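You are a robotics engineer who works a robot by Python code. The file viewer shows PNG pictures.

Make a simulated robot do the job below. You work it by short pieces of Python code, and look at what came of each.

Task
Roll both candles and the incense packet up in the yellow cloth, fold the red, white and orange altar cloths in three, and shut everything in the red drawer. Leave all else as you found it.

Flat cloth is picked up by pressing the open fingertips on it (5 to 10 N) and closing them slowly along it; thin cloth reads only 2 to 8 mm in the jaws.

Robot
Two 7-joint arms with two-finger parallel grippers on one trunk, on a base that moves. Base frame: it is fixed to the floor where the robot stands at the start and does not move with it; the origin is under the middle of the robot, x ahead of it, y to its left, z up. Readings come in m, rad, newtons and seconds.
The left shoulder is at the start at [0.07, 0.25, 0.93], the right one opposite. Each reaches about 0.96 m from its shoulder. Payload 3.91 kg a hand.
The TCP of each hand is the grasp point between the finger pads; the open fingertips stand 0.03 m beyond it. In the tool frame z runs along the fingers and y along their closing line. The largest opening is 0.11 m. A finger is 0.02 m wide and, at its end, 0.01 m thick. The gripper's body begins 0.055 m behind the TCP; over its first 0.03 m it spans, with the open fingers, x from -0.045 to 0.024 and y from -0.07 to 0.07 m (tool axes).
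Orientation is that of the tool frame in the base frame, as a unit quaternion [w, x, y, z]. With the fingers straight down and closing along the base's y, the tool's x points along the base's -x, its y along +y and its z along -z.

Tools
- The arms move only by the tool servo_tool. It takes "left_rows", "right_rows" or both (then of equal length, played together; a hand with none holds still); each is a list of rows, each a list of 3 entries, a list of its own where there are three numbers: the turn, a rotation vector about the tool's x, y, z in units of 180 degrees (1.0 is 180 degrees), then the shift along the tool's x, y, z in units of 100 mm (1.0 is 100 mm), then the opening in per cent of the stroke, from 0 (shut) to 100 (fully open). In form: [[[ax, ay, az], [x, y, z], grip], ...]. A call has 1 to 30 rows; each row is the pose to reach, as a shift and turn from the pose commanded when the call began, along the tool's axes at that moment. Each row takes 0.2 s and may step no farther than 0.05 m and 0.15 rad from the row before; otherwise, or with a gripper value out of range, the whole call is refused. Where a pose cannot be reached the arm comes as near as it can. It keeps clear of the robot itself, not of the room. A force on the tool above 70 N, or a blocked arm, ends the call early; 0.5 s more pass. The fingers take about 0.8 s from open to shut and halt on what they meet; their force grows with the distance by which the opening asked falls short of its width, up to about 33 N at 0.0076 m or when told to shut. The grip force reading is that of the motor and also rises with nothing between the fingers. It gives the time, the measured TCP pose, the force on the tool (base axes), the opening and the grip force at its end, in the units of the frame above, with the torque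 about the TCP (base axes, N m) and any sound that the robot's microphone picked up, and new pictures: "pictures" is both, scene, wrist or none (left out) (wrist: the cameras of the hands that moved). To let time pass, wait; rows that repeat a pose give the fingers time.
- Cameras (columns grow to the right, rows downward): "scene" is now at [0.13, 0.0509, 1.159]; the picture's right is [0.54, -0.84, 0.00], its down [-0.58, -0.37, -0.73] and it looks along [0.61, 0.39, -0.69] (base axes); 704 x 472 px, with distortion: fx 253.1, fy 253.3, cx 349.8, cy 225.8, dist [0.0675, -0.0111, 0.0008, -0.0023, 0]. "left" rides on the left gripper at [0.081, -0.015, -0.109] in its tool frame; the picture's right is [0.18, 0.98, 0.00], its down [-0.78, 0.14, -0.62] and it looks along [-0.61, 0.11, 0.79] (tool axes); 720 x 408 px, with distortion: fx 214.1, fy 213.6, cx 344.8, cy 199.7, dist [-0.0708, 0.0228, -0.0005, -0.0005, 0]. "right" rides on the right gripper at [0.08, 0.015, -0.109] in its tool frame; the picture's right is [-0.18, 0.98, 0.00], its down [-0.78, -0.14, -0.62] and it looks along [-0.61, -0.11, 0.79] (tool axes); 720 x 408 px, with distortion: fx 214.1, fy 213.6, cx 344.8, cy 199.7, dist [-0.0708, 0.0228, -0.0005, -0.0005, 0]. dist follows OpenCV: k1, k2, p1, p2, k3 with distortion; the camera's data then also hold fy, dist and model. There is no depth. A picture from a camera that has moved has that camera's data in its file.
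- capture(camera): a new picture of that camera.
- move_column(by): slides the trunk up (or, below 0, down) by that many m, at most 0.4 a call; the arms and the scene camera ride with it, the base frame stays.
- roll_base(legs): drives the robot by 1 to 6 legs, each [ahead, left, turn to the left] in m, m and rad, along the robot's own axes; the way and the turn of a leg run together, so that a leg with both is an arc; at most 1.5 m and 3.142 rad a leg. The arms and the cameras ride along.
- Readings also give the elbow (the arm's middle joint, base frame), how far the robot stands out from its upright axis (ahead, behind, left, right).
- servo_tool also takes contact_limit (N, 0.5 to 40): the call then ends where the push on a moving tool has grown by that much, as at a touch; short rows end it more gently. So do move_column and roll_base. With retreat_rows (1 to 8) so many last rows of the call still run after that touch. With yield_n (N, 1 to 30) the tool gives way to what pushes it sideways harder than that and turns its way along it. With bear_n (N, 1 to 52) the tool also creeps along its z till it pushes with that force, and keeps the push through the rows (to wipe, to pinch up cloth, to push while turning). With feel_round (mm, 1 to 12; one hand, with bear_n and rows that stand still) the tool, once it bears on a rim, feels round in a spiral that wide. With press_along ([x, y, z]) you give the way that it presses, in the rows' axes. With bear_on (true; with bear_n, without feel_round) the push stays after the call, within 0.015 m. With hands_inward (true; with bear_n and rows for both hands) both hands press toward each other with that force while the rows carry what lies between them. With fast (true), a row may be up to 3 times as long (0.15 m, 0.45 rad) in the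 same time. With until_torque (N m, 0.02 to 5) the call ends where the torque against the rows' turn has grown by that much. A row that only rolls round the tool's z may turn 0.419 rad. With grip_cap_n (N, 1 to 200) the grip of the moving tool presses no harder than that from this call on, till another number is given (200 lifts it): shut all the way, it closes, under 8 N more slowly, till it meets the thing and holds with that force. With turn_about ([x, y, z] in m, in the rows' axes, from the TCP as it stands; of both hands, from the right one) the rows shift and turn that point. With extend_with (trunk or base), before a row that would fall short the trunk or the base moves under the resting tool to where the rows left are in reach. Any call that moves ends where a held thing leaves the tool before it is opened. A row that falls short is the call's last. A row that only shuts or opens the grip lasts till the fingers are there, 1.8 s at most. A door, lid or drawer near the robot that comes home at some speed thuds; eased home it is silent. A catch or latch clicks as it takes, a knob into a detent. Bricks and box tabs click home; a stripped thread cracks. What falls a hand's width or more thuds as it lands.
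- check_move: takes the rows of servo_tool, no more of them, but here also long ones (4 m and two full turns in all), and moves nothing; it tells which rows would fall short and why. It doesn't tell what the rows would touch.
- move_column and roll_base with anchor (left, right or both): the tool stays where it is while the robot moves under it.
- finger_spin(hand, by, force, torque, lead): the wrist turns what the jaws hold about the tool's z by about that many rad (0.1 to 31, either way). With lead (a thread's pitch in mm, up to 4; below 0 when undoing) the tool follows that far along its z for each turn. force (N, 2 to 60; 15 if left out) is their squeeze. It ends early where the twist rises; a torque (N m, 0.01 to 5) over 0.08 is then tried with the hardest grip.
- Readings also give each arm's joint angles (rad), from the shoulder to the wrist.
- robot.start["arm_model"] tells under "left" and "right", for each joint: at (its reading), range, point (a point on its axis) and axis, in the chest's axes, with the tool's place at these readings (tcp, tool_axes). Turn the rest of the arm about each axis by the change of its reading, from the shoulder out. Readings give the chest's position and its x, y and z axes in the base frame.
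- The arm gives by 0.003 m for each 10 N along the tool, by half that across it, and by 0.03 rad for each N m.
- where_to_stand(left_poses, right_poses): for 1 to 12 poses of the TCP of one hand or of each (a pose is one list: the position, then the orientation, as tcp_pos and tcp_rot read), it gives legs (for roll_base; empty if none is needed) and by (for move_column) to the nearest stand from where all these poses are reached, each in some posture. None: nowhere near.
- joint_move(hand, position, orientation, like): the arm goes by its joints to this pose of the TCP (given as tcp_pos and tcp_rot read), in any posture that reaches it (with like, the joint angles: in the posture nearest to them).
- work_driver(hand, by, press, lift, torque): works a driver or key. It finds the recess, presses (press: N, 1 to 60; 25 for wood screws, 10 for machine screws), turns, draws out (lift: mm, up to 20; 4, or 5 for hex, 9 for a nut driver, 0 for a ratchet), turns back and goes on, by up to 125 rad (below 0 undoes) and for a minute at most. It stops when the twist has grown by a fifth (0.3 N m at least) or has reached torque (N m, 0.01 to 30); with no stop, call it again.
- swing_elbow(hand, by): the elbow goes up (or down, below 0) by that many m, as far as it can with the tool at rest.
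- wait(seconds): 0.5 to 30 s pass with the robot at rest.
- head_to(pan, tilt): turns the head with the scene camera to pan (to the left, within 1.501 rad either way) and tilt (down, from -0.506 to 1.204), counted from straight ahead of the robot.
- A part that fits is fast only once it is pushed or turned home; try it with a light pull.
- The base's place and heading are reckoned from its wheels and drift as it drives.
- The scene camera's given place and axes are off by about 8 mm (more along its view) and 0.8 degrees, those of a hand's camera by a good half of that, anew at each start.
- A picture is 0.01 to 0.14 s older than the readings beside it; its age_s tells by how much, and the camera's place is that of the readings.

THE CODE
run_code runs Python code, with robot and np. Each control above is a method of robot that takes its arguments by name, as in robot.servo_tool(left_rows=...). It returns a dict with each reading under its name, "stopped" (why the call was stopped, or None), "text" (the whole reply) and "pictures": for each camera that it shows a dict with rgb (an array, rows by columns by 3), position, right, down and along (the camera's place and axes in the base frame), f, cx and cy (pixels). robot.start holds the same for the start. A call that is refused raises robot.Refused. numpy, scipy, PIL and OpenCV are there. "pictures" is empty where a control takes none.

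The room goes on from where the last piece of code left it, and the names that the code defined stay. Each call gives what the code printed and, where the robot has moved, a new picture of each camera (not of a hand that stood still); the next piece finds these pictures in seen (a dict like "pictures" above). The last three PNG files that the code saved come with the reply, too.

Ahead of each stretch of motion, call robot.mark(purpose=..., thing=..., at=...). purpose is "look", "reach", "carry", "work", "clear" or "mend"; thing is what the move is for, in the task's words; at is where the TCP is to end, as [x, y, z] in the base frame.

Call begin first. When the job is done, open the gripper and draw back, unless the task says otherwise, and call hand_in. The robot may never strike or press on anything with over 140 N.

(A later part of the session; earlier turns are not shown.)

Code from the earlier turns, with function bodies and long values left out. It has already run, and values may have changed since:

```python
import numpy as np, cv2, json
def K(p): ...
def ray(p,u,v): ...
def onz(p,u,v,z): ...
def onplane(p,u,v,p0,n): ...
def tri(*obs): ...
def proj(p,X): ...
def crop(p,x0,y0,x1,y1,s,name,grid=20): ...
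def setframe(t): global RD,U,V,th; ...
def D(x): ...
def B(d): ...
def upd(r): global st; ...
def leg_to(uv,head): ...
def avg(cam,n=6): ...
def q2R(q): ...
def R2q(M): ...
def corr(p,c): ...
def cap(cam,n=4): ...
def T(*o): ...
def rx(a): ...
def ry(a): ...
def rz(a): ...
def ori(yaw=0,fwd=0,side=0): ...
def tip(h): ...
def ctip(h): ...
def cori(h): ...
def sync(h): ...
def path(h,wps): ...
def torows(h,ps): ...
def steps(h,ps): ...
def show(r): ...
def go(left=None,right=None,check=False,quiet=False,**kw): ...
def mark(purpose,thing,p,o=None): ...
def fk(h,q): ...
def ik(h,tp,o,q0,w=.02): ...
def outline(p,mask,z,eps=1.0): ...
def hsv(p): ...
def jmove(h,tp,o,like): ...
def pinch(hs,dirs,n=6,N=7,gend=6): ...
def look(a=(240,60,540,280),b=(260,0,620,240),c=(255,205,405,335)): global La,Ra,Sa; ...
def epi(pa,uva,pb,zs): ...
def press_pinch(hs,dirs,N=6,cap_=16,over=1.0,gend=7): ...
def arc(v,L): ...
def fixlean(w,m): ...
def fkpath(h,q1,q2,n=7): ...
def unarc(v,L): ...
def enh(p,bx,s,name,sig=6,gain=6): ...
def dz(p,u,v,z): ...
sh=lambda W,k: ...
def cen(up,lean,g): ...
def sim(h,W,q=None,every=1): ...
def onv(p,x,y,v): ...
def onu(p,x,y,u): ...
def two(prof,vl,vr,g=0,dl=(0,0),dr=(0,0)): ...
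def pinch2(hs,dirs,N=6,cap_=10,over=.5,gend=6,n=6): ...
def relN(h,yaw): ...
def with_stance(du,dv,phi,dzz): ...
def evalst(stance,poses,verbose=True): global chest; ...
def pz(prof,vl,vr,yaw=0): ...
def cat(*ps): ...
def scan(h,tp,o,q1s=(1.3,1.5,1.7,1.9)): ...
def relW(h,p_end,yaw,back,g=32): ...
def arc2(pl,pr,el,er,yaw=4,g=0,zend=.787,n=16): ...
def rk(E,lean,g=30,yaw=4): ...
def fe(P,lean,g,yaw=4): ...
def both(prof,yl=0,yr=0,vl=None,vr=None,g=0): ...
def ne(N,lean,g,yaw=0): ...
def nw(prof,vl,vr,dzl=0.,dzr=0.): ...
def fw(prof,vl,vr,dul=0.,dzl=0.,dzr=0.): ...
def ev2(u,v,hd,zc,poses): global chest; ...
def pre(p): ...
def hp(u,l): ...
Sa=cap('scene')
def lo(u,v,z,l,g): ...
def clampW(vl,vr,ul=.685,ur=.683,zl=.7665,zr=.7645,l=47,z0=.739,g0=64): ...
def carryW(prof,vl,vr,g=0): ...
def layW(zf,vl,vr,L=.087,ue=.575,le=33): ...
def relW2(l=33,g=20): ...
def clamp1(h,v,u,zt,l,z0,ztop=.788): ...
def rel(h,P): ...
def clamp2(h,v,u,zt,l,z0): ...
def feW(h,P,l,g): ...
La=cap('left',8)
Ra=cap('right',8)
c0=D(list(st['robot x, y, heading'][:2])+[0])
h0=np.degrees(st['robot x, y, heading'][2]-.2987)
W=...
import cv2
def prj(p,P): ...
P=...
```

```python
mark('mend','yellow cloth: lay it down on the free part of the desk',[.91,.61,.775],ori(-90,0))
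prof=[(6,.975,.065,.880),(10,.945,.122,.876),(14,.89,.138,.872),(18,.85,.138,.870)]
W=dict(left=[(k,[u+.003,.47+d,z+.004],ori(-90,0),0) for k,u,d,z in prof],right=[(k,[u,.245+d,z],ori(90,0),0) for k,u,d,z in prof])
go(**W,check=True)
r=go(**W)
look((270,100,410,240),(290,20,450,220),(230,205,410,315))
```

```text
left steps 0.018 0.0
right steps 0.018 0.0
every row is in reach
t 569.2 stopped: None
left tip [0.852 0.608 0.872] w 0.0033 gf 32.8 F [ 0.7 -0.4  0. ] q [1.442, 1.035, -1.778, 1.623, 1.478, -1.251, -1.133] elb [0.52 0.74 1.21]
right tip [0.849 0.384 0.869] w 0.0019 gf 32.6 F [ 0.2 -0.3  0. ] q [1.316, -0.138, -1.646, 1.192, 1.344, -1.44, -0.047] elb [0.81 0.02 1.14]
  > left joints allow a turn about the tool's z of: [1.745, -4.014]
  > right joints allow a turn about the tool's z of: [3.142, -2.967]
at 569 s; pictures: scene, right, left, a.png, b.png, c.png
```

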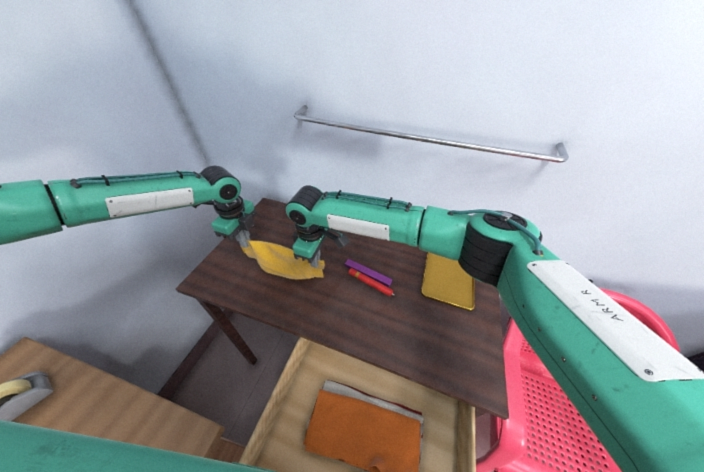

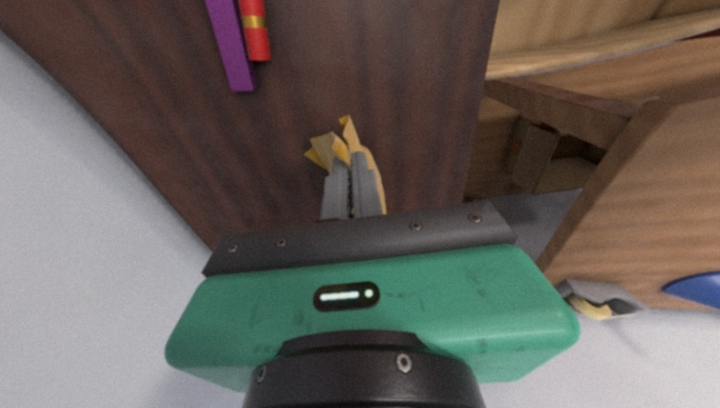

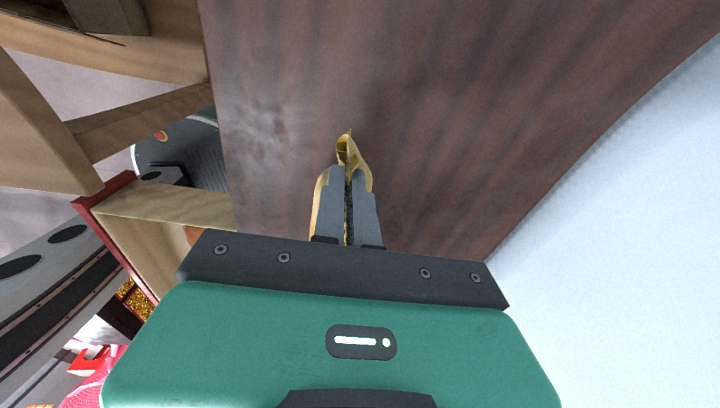

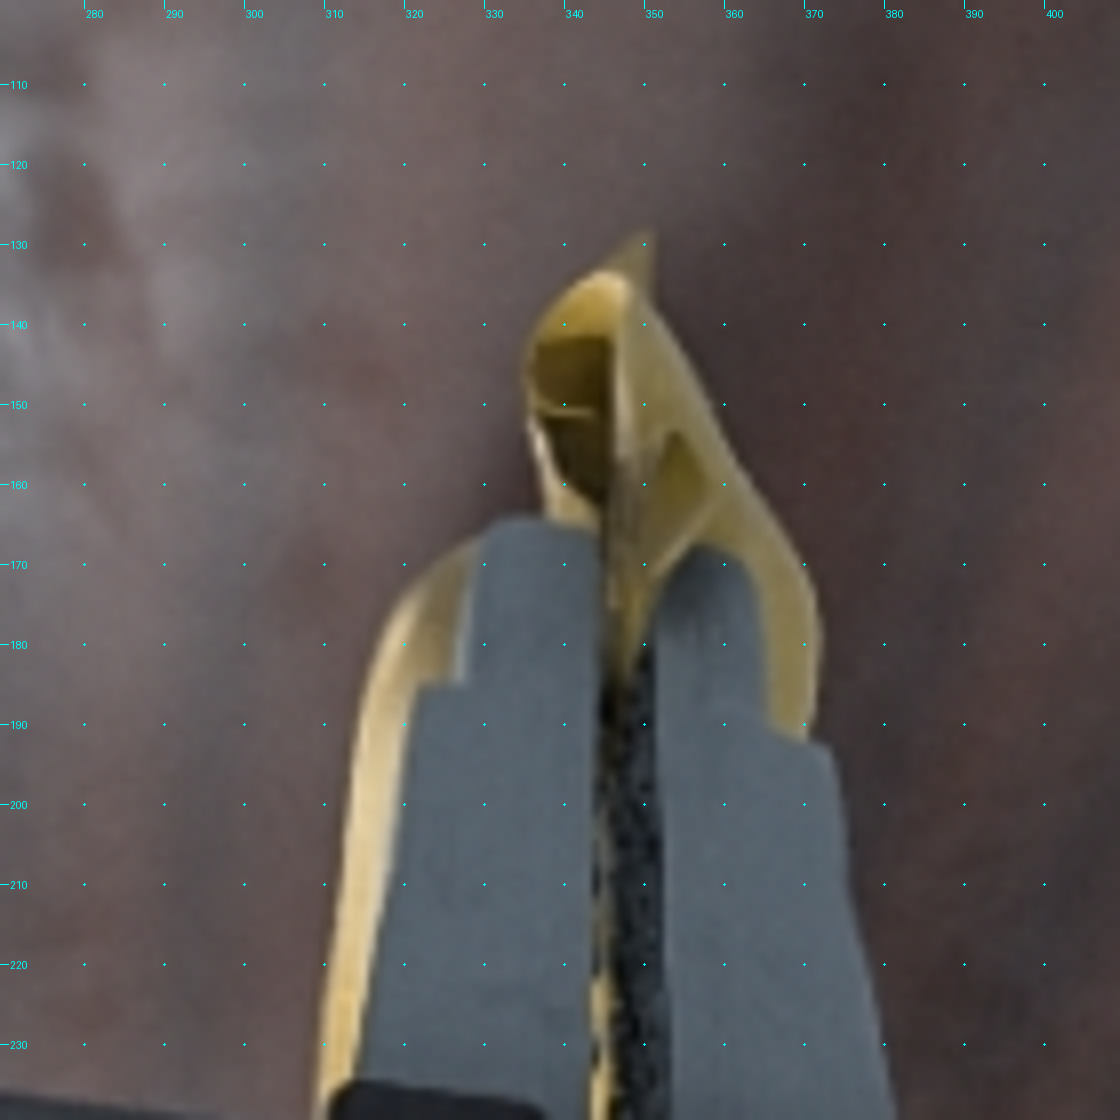

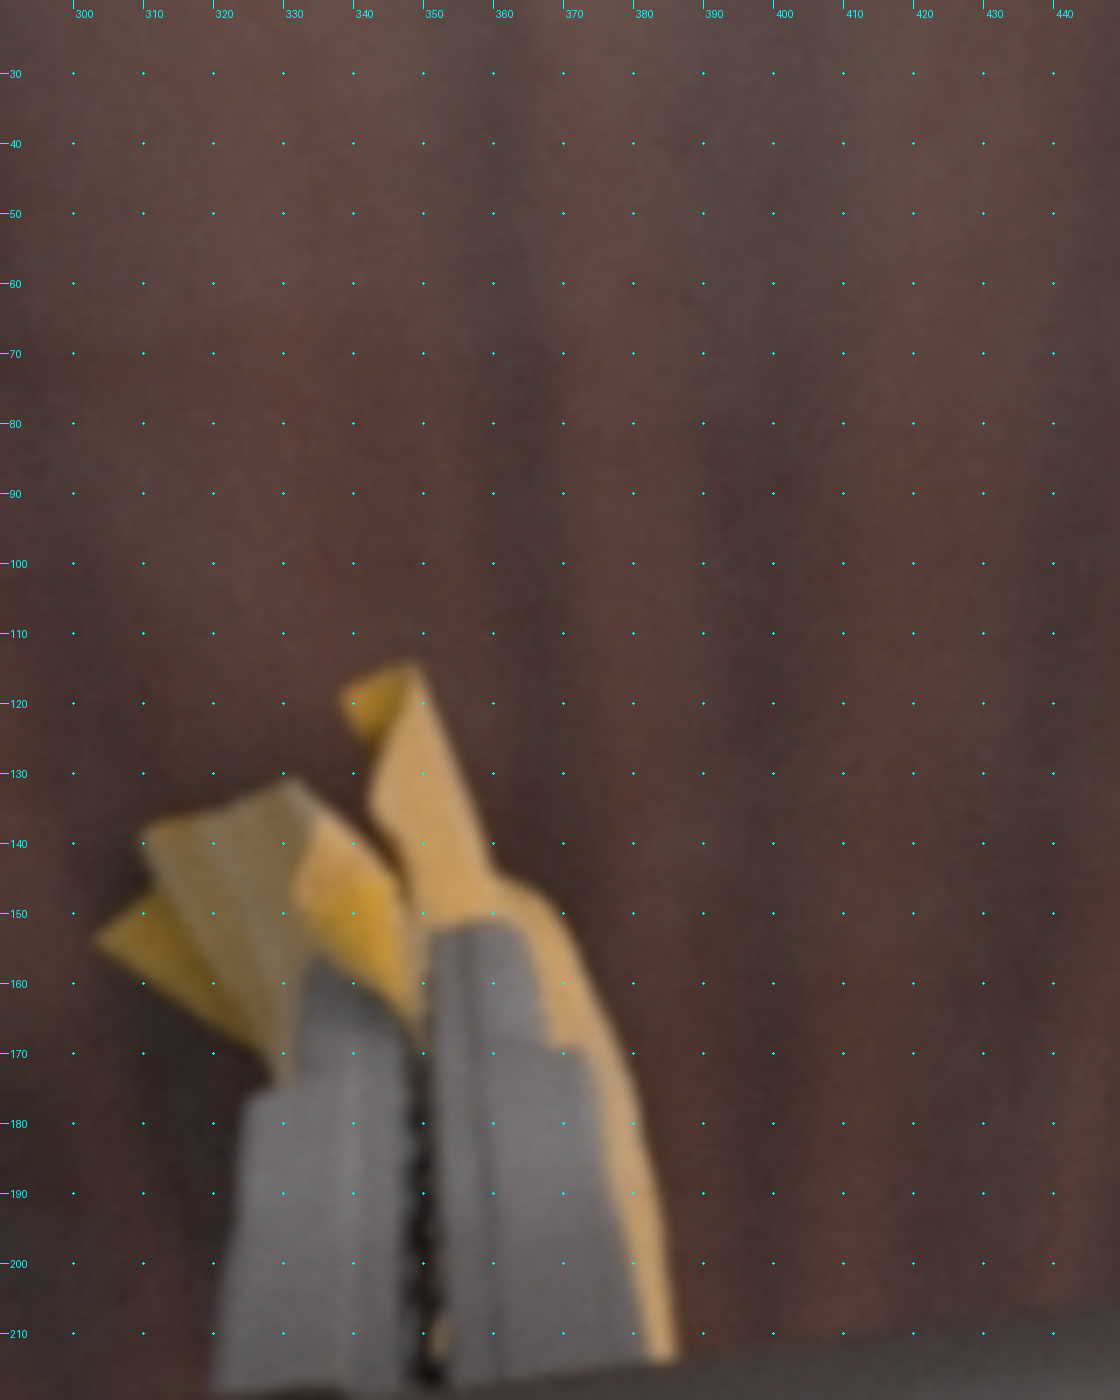

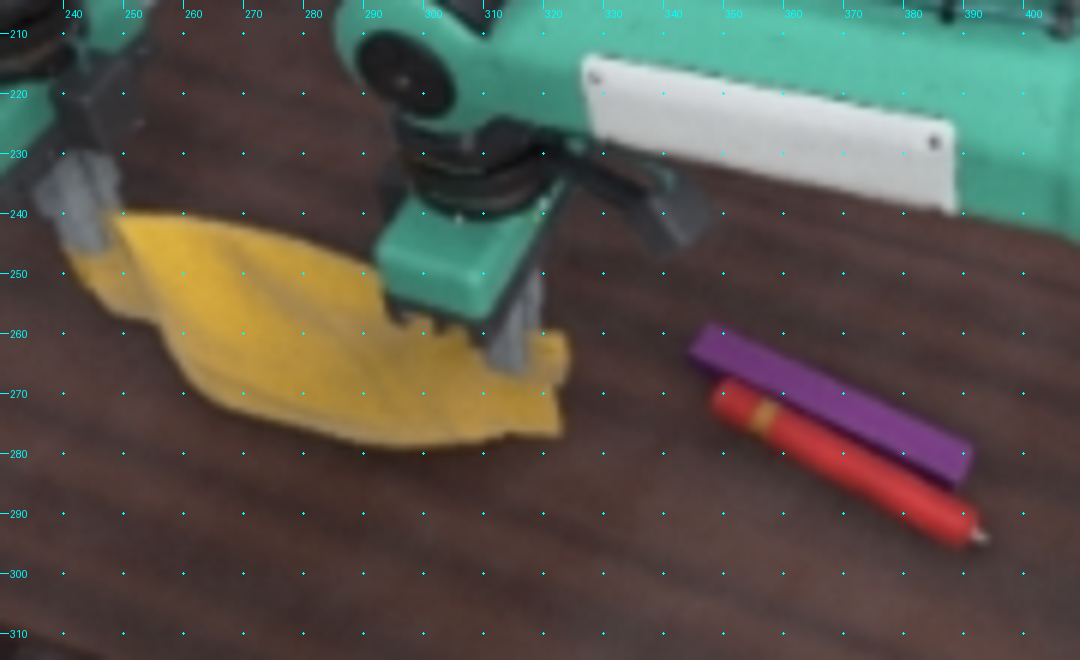

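```python
prof=[(5,.89,.866,1),(9,.92,.852,3)]
W=dict(left=[(k,[u+.003,.608,z+.004],ori(-90,l),0) for k,u,z,l in prof],right=[(k,[u,.384,z],ori(90,l),0) for k,u,z,l in prof])
r=go(**W)
look((270,100,410,240),(290,80,450,220),(230,205,410,315))
```

```text
t 571.6 stopped: None
left tip [0.921 0.608 0.855] w 0.0033 gf 33.2 F [ 0.3 -0.2  0. ] q [1.428, 0.89, -1.778, 1.405, 1.503, -1.185, -1.203] elb [0.57 0.71 1.2 ]
right tip [0.92  0.385 0.852] w 0.0019 gf 33.6 F [-0.4 -0.5  0. ] q [1.321, -0.182, -1.665, 0.96, 1.342, -1.375, -0.222] elb [0.8  0.03 1.14]
  > left joints allow a turn about the tool's z of: [1.745, -4.189]
  > right joints allow a turn about the tool's z of: [3.316, -2.793]
at 572 s; pictures: scene, right, left, a.png, b.png, c.png
```

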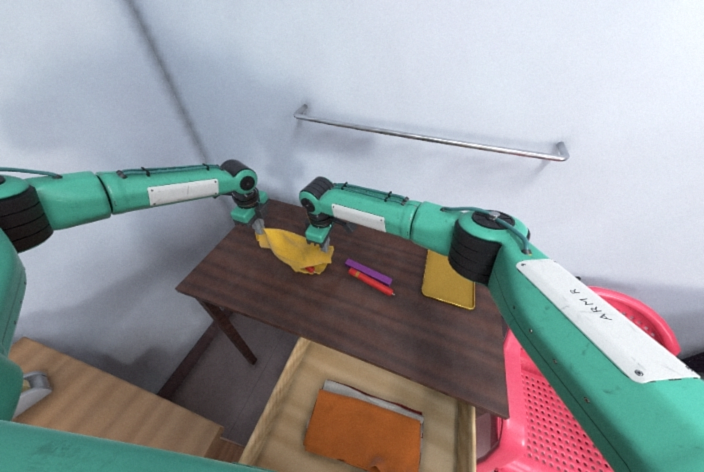

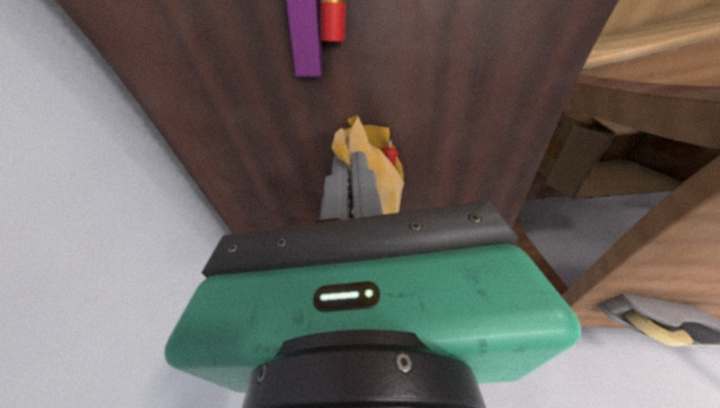

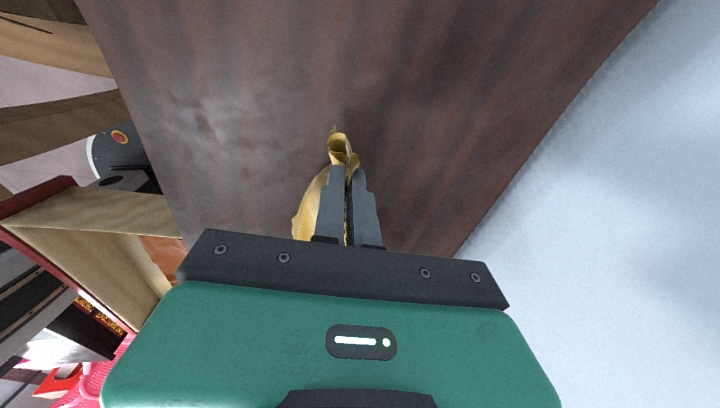

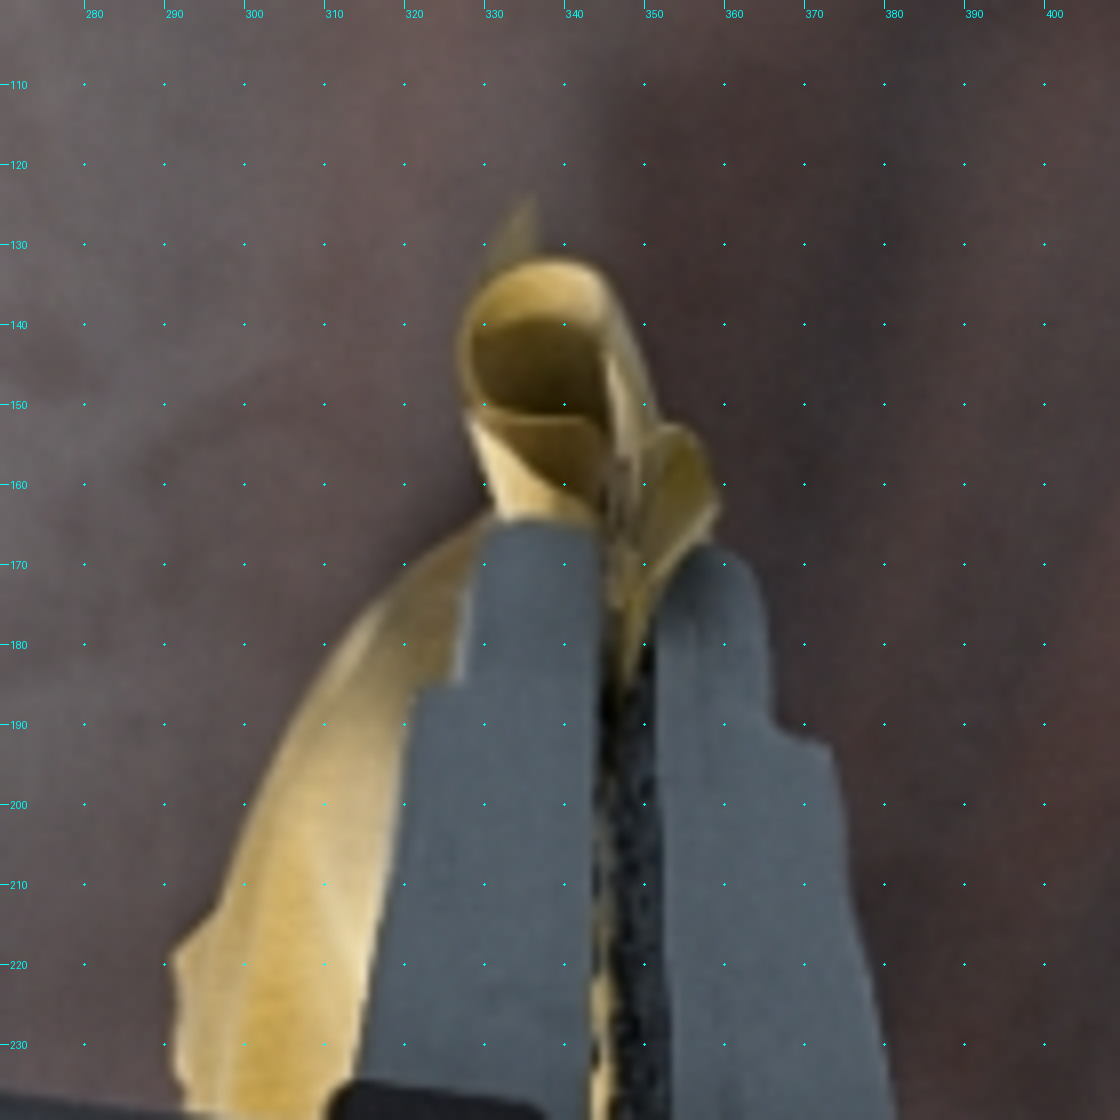

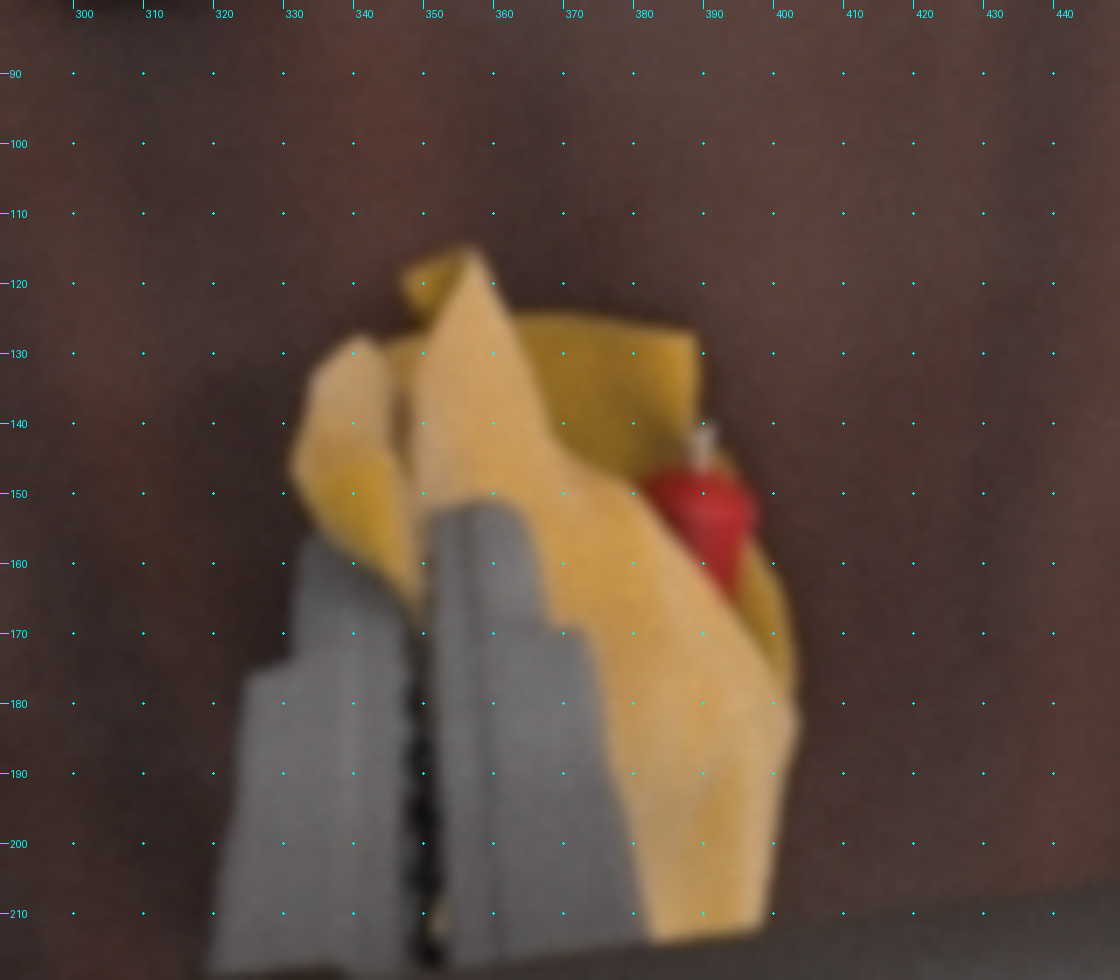

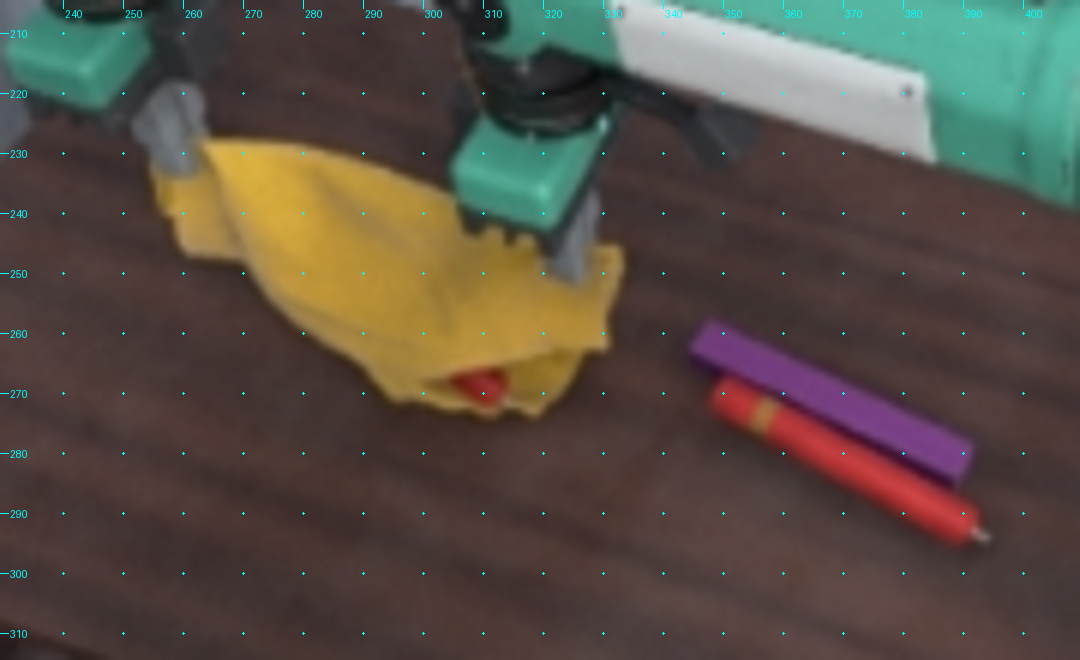

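```python
prof=[(4,.943,.828,5),(8,.960,.800,7),(12,.970,.778,8)]
W=dict(left=[(k,[u+.003,.608,z+.004],ori(-90,l),0) for k,u,z,l in prof],right=[(k,[u,.384,z],ori(90,l),0) for k,u,z,l in prof])
go(**W,check=True)
r=go(**W)
look((240,100,410,240),(290,80,470,220),(230,205,410,315))
```

```text
left steps 0.011 0.009
right steps 0.011 0.009
every row is in reach
t 574.9 stopped: None
left tip [0.972 0.608 0.781] w 0.0033 gf 33.1 F [ 0.7 -0.1  0.4] q [1.292, 0.749, -1.747, 1.159, 1.47, -1.019, -1.278] elb [0.61 0.67 1.15]
right tip [0.97  0.385 0.777] w 0.0019 gf 32.8 F [-0.1 -0.9  0.1] q [1.213, -0.291, -1.703, 0.632, 1.248, -1.223, -0.386] elb [0.77 0.07 1.11]
  > left joints allow a turn about the tool's z of: [1.571, -4.189]
  > right joints allow a turn about the tool's z of: [3.491, -2.618]
at 575 s; pictures: scene, right, left, a.png, b.png, c.png
```

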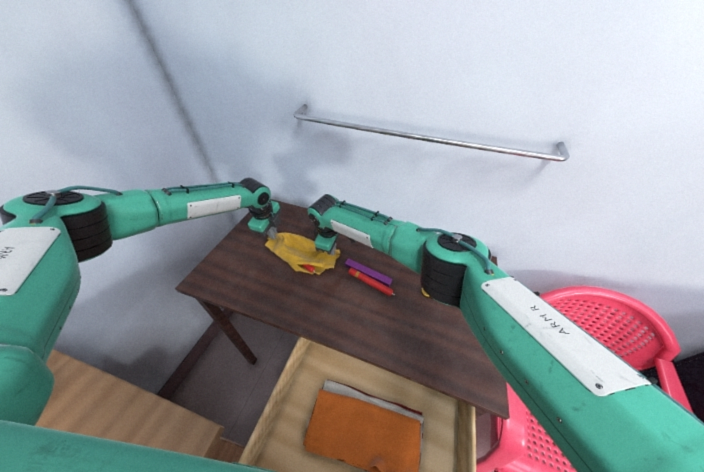

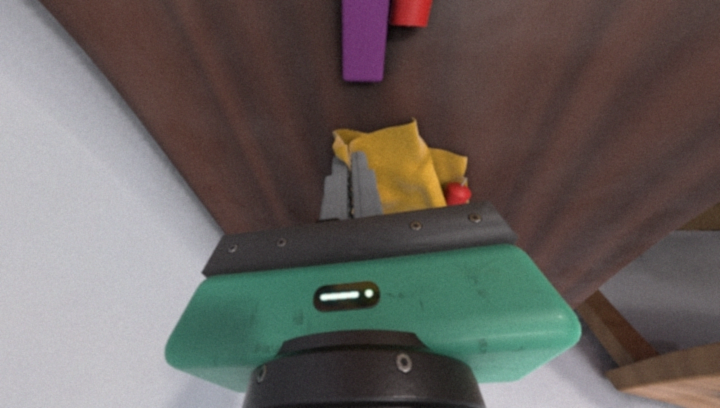

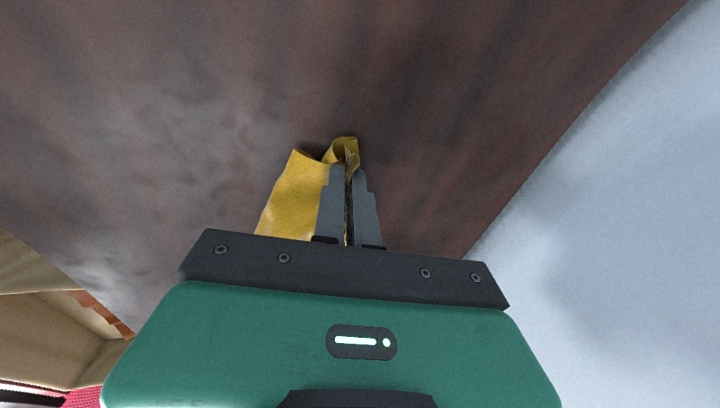

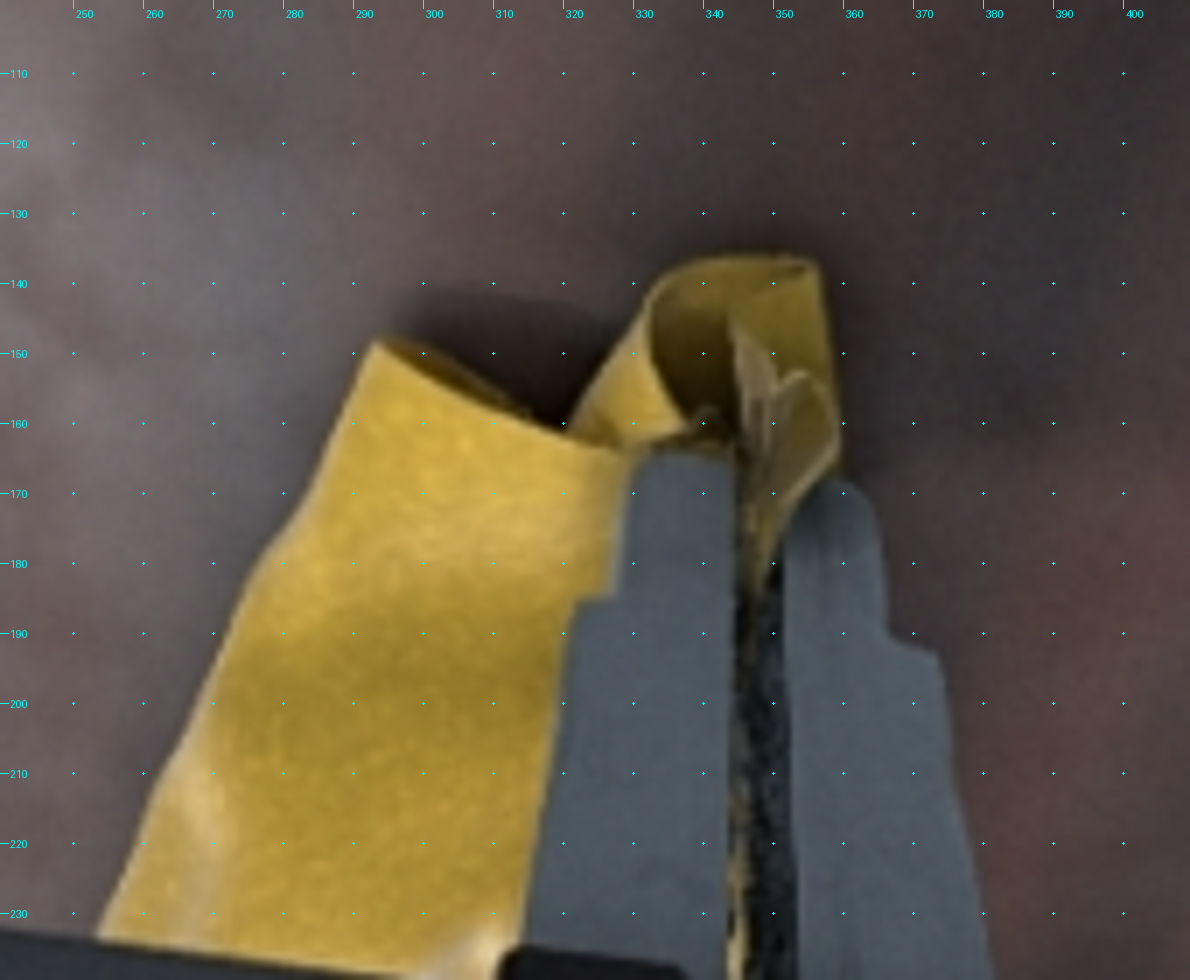

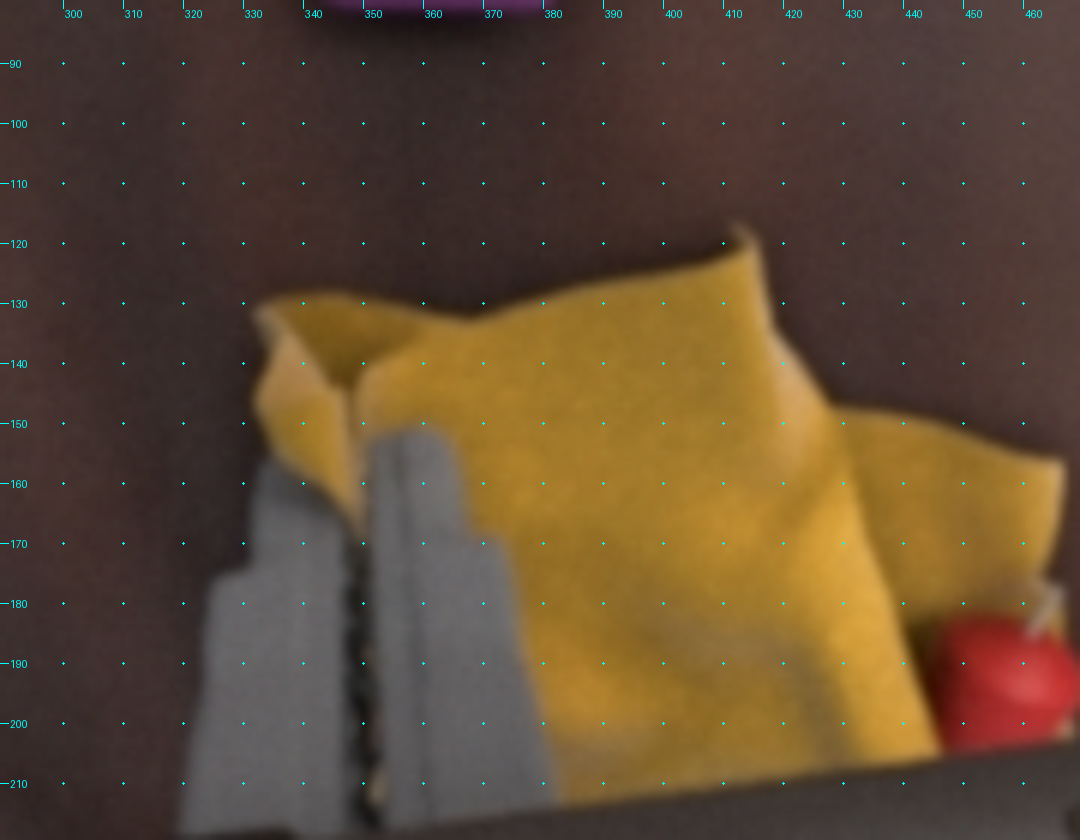

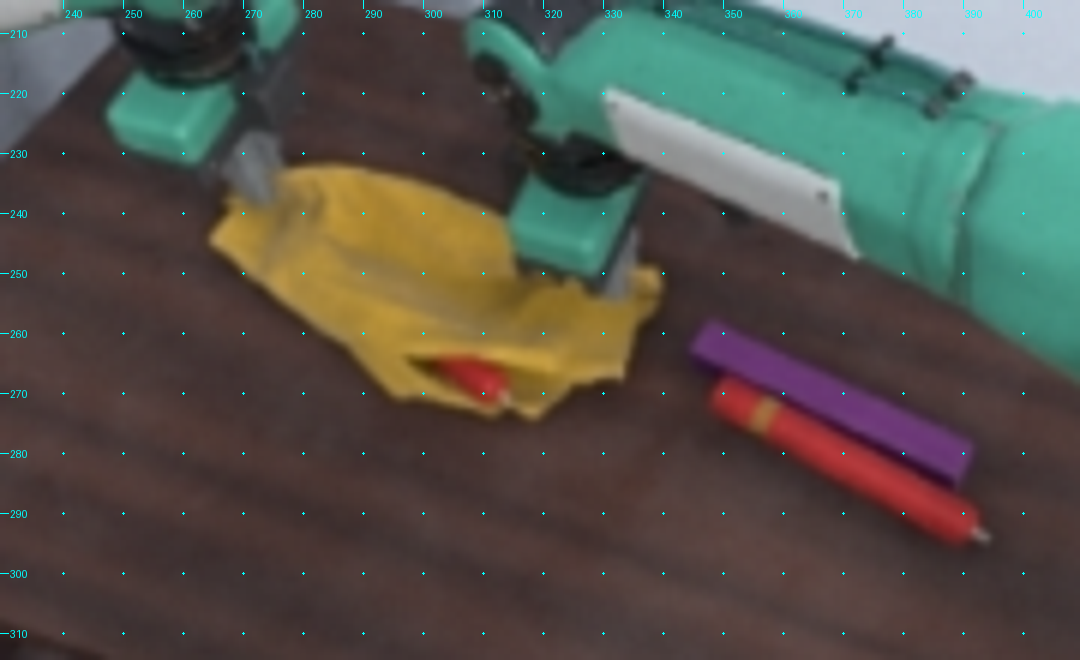

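```python
L1,R1=La,Ra
W=dict(left=[(3,[.972,.608,.783],ori(-90,8),24),(6,[.966,.608,.812],ori(-90,6),28),(9,[.94,.608,.812],ori(-90,2),36)],
       right=[(3,[.970,.384,.780],ori(90,8),24),(6,[.964,.382,.810],ori(90,6),28),(9,[.925,.376,.810],ori(90,2),36)])
r=go(**W)
look((260,90,440,240),(280,80,460,220),(245,215,365,295))
```

```text
t 582.4 stopped: None
left tip [0.938 0.609 0.811] w 0.0363 gf 0.0 F [ 0.8 -0.1  0.4] q [1.351, 0.808, -1.768, 1.26, 1.511, -1.145, -1.26] elb [0.59 0.69 1.17]
right tip [0.925 0.377 0.81 ] w 0.0363 gf 0.1 F [-0.4 -0.7  0.2] q [1.257, -0.19, -1.672, 0.887, 1.314, -1.333, -0.274] elb [0.79 0.03 1.12]
  > left joints allow a turn about the tool's z of: [1.745, -4.189]
  > right joints allow a turn about the tool's z of: [3.316, -2.618]
at 582 s; pictures: scene, right, left, a.png, b.png, c.png
```

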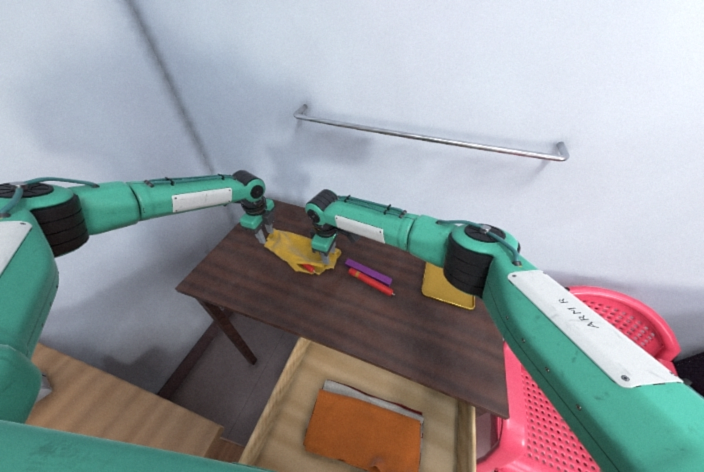

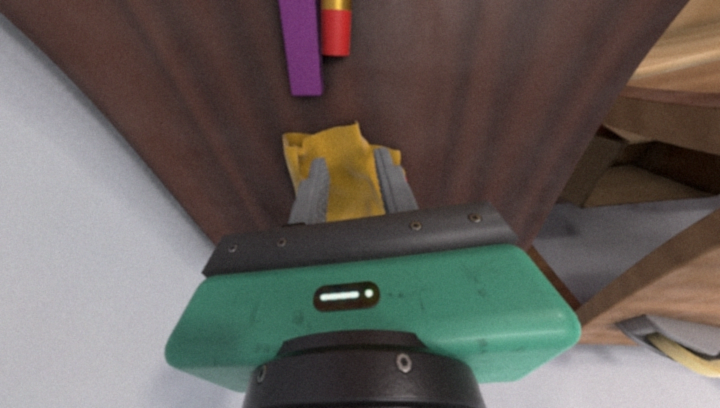

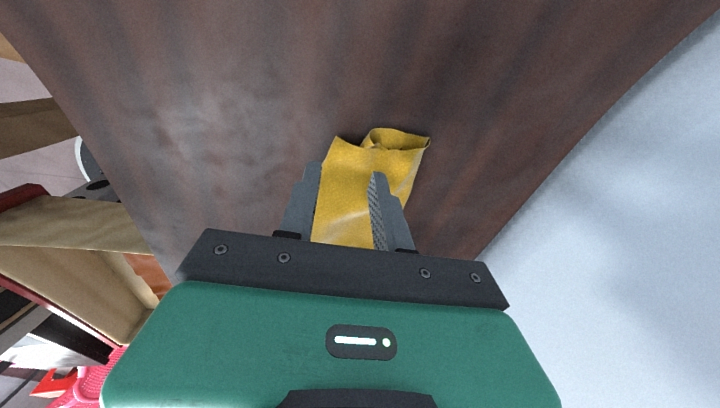

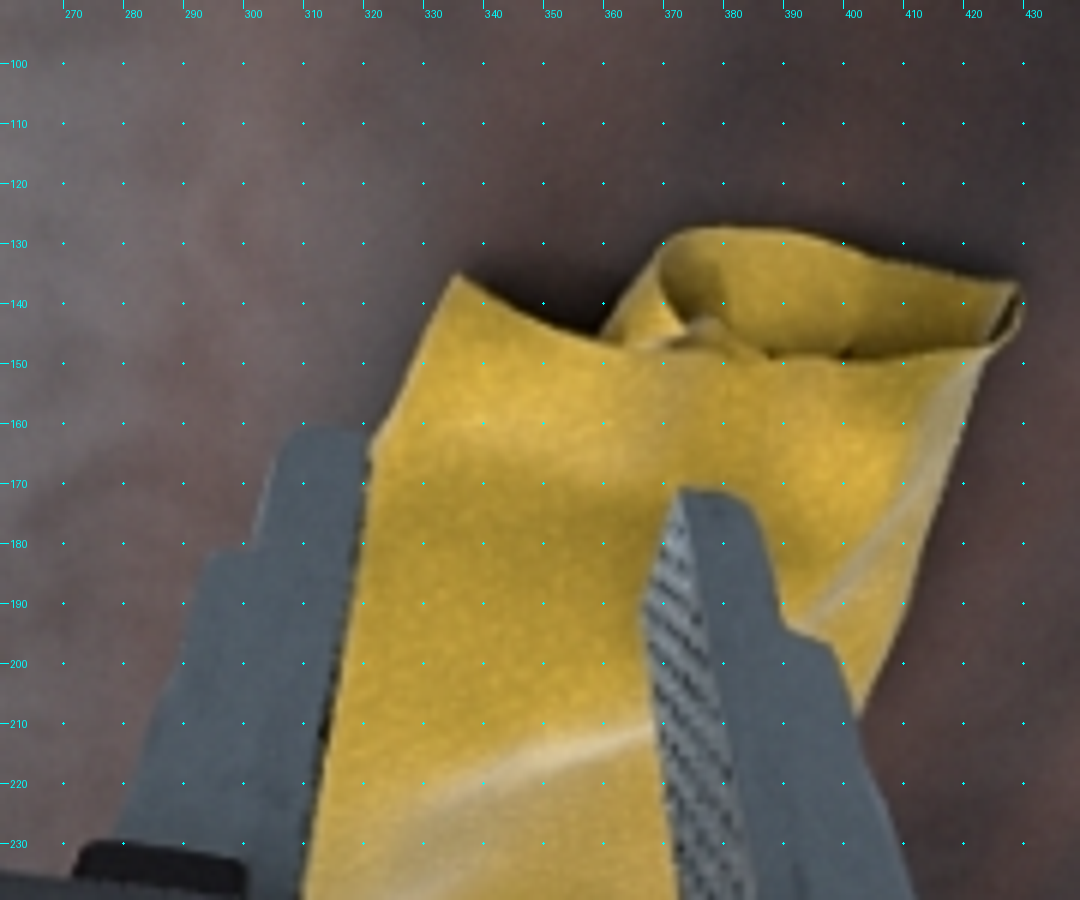

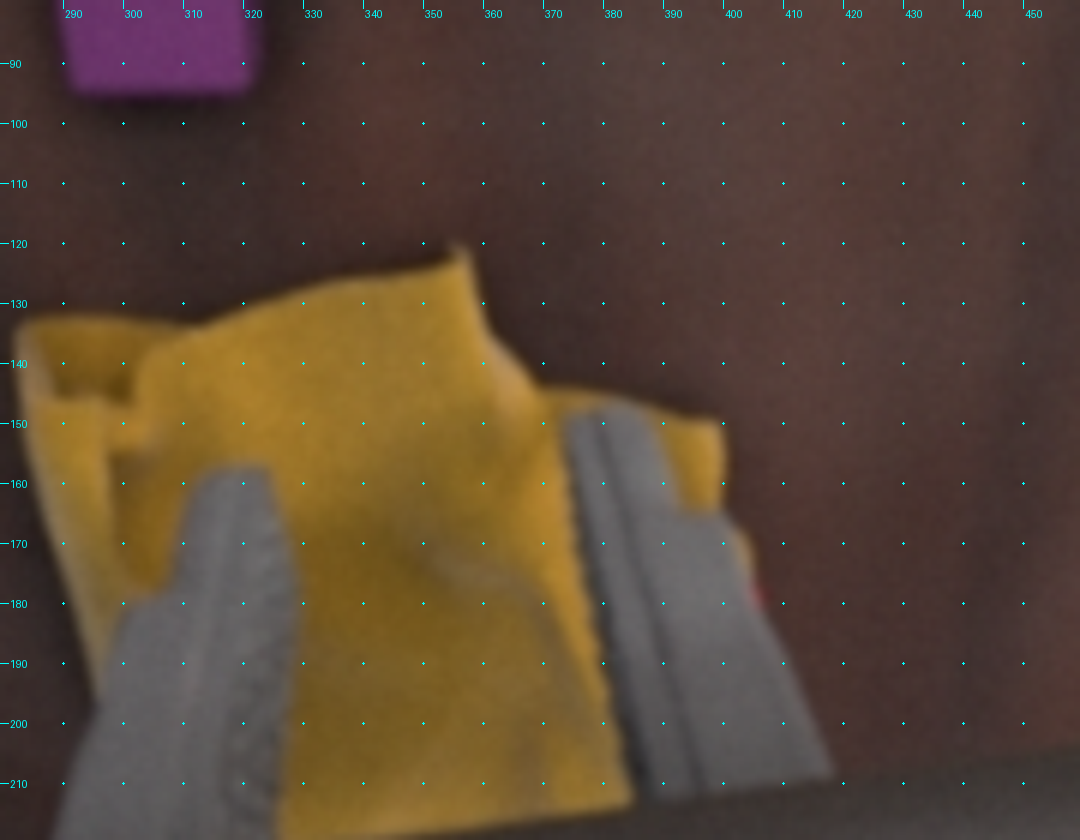

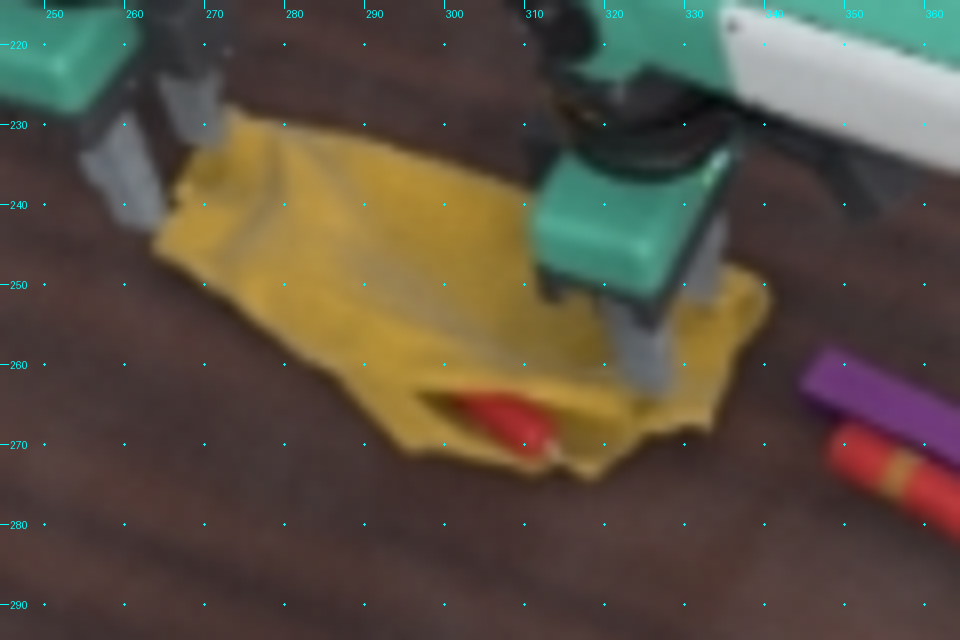

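```python
print('L corner',T((L1,293,148),(La,336,135)),[dz(La,*p,.766) for p in((336,135),(321,165),(359,145),(371,129),(428,137))])
print('R corner',T((R1,415,121),(Ra,357,122)),[dz(Ra,*p,.766) for p in((357,122),(361,136),(369,144),(400,150),(313,134),(283,134))])
print('R Lg edge',T((R1,466,157),(Ra,400,150)),'R F3b',T((R1,428,147),(Ra,369,144)))
print('scene',[dz(Sa,*p,.765) for p in((263.5,245),(286,261),(295,271),(311,273),(318,274),(325,269),(333,268),(341,251),(272,228))])
```

```text
L corner (array([0.933, 0.619, 0.764]), [0.0019, 0.0019]) [array([0.932, 0.622, 0.766]), array([0.922, 0.59 , 0.766]), array([0.954, 0.616, 0.766]), array([0.961, 0.632, 0.766]), array([1.014, 0.634, 0.766])]
R corner (array([0.917, 0.37 , 0.752]), [0.0011, 0.0011]) [array([0.916, 0.364, 0.766]), array([0.914, 0.377, 0.766]), array([0.908, 0.387, 0.766]), array([0.879, 0.398, 0.766]), array([0.958, 0.368, 0.766]), array([0.986, 0.363, 0.766])]
R Lg edge (array([0.879, 0.4  , 0.763]), [0.0005, 0.0005]) R F3b (array([0.908, 0.389, 0.761]), [0.0003, 0.0003])
scene [array([0.93 , 0.627, 0.765]), array([0.894, 0.519, 0.765]), array([0.869, 0.472, 0.765]), array([0.879, 0.42 , 0.765]), array([0.883, 0.398, 0.765]), array([0.908, 0.384, 0.765]), array([0.921, 0.361, 0.765]), array([0.996, 0.361, 0.765]), array([1.011, 0.643, 0.765])]
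at 582 s; pictures: none, as the robot has not moved
```

```python
mark('mend','yellow cloth: pinch the outer flap to open it',[.929,.609,.764],ori(-90,0))
W=dict(left=[(3,[.930,.609,.788],ori(-90,0),28),(6,[.929,.609,.770],ori(-90,0),28)],
       right=[(3,[.920,.369,.786],ori(90,0),28),(6,[.919,.368,.768],ori(90,0),28)])
r=go(**W)
look((290,120,430,240),(280,110,420,220),None)
```

```text
t 584.1 stopped: None
left tip [0.928 0.61  0.769] w 0.0274 gf 0.2 F [0.5 0.  0.8] q [1.285, 0.775, -1.768, 1.199, 1.508, -1.122, -1.283] elb [0.6  0.68 1.15]
right tip [0.919 0.369 0.767] w 0.0281 gf 0.1 F [-0.3 -0.5  0.4] q [1.187, -0.202, -1.677, 0.817, 1.302, -1.299, -0.325] elb [0.78 0.04 1.1 ]
  > left joints allow a turn about the tool's z of: [1.571, -4.189]
  > right joints allow a turn about the tool's z of: [3.316, -2.618]
at 584 s; pictures: scene, right, left, a.png, b.png
```

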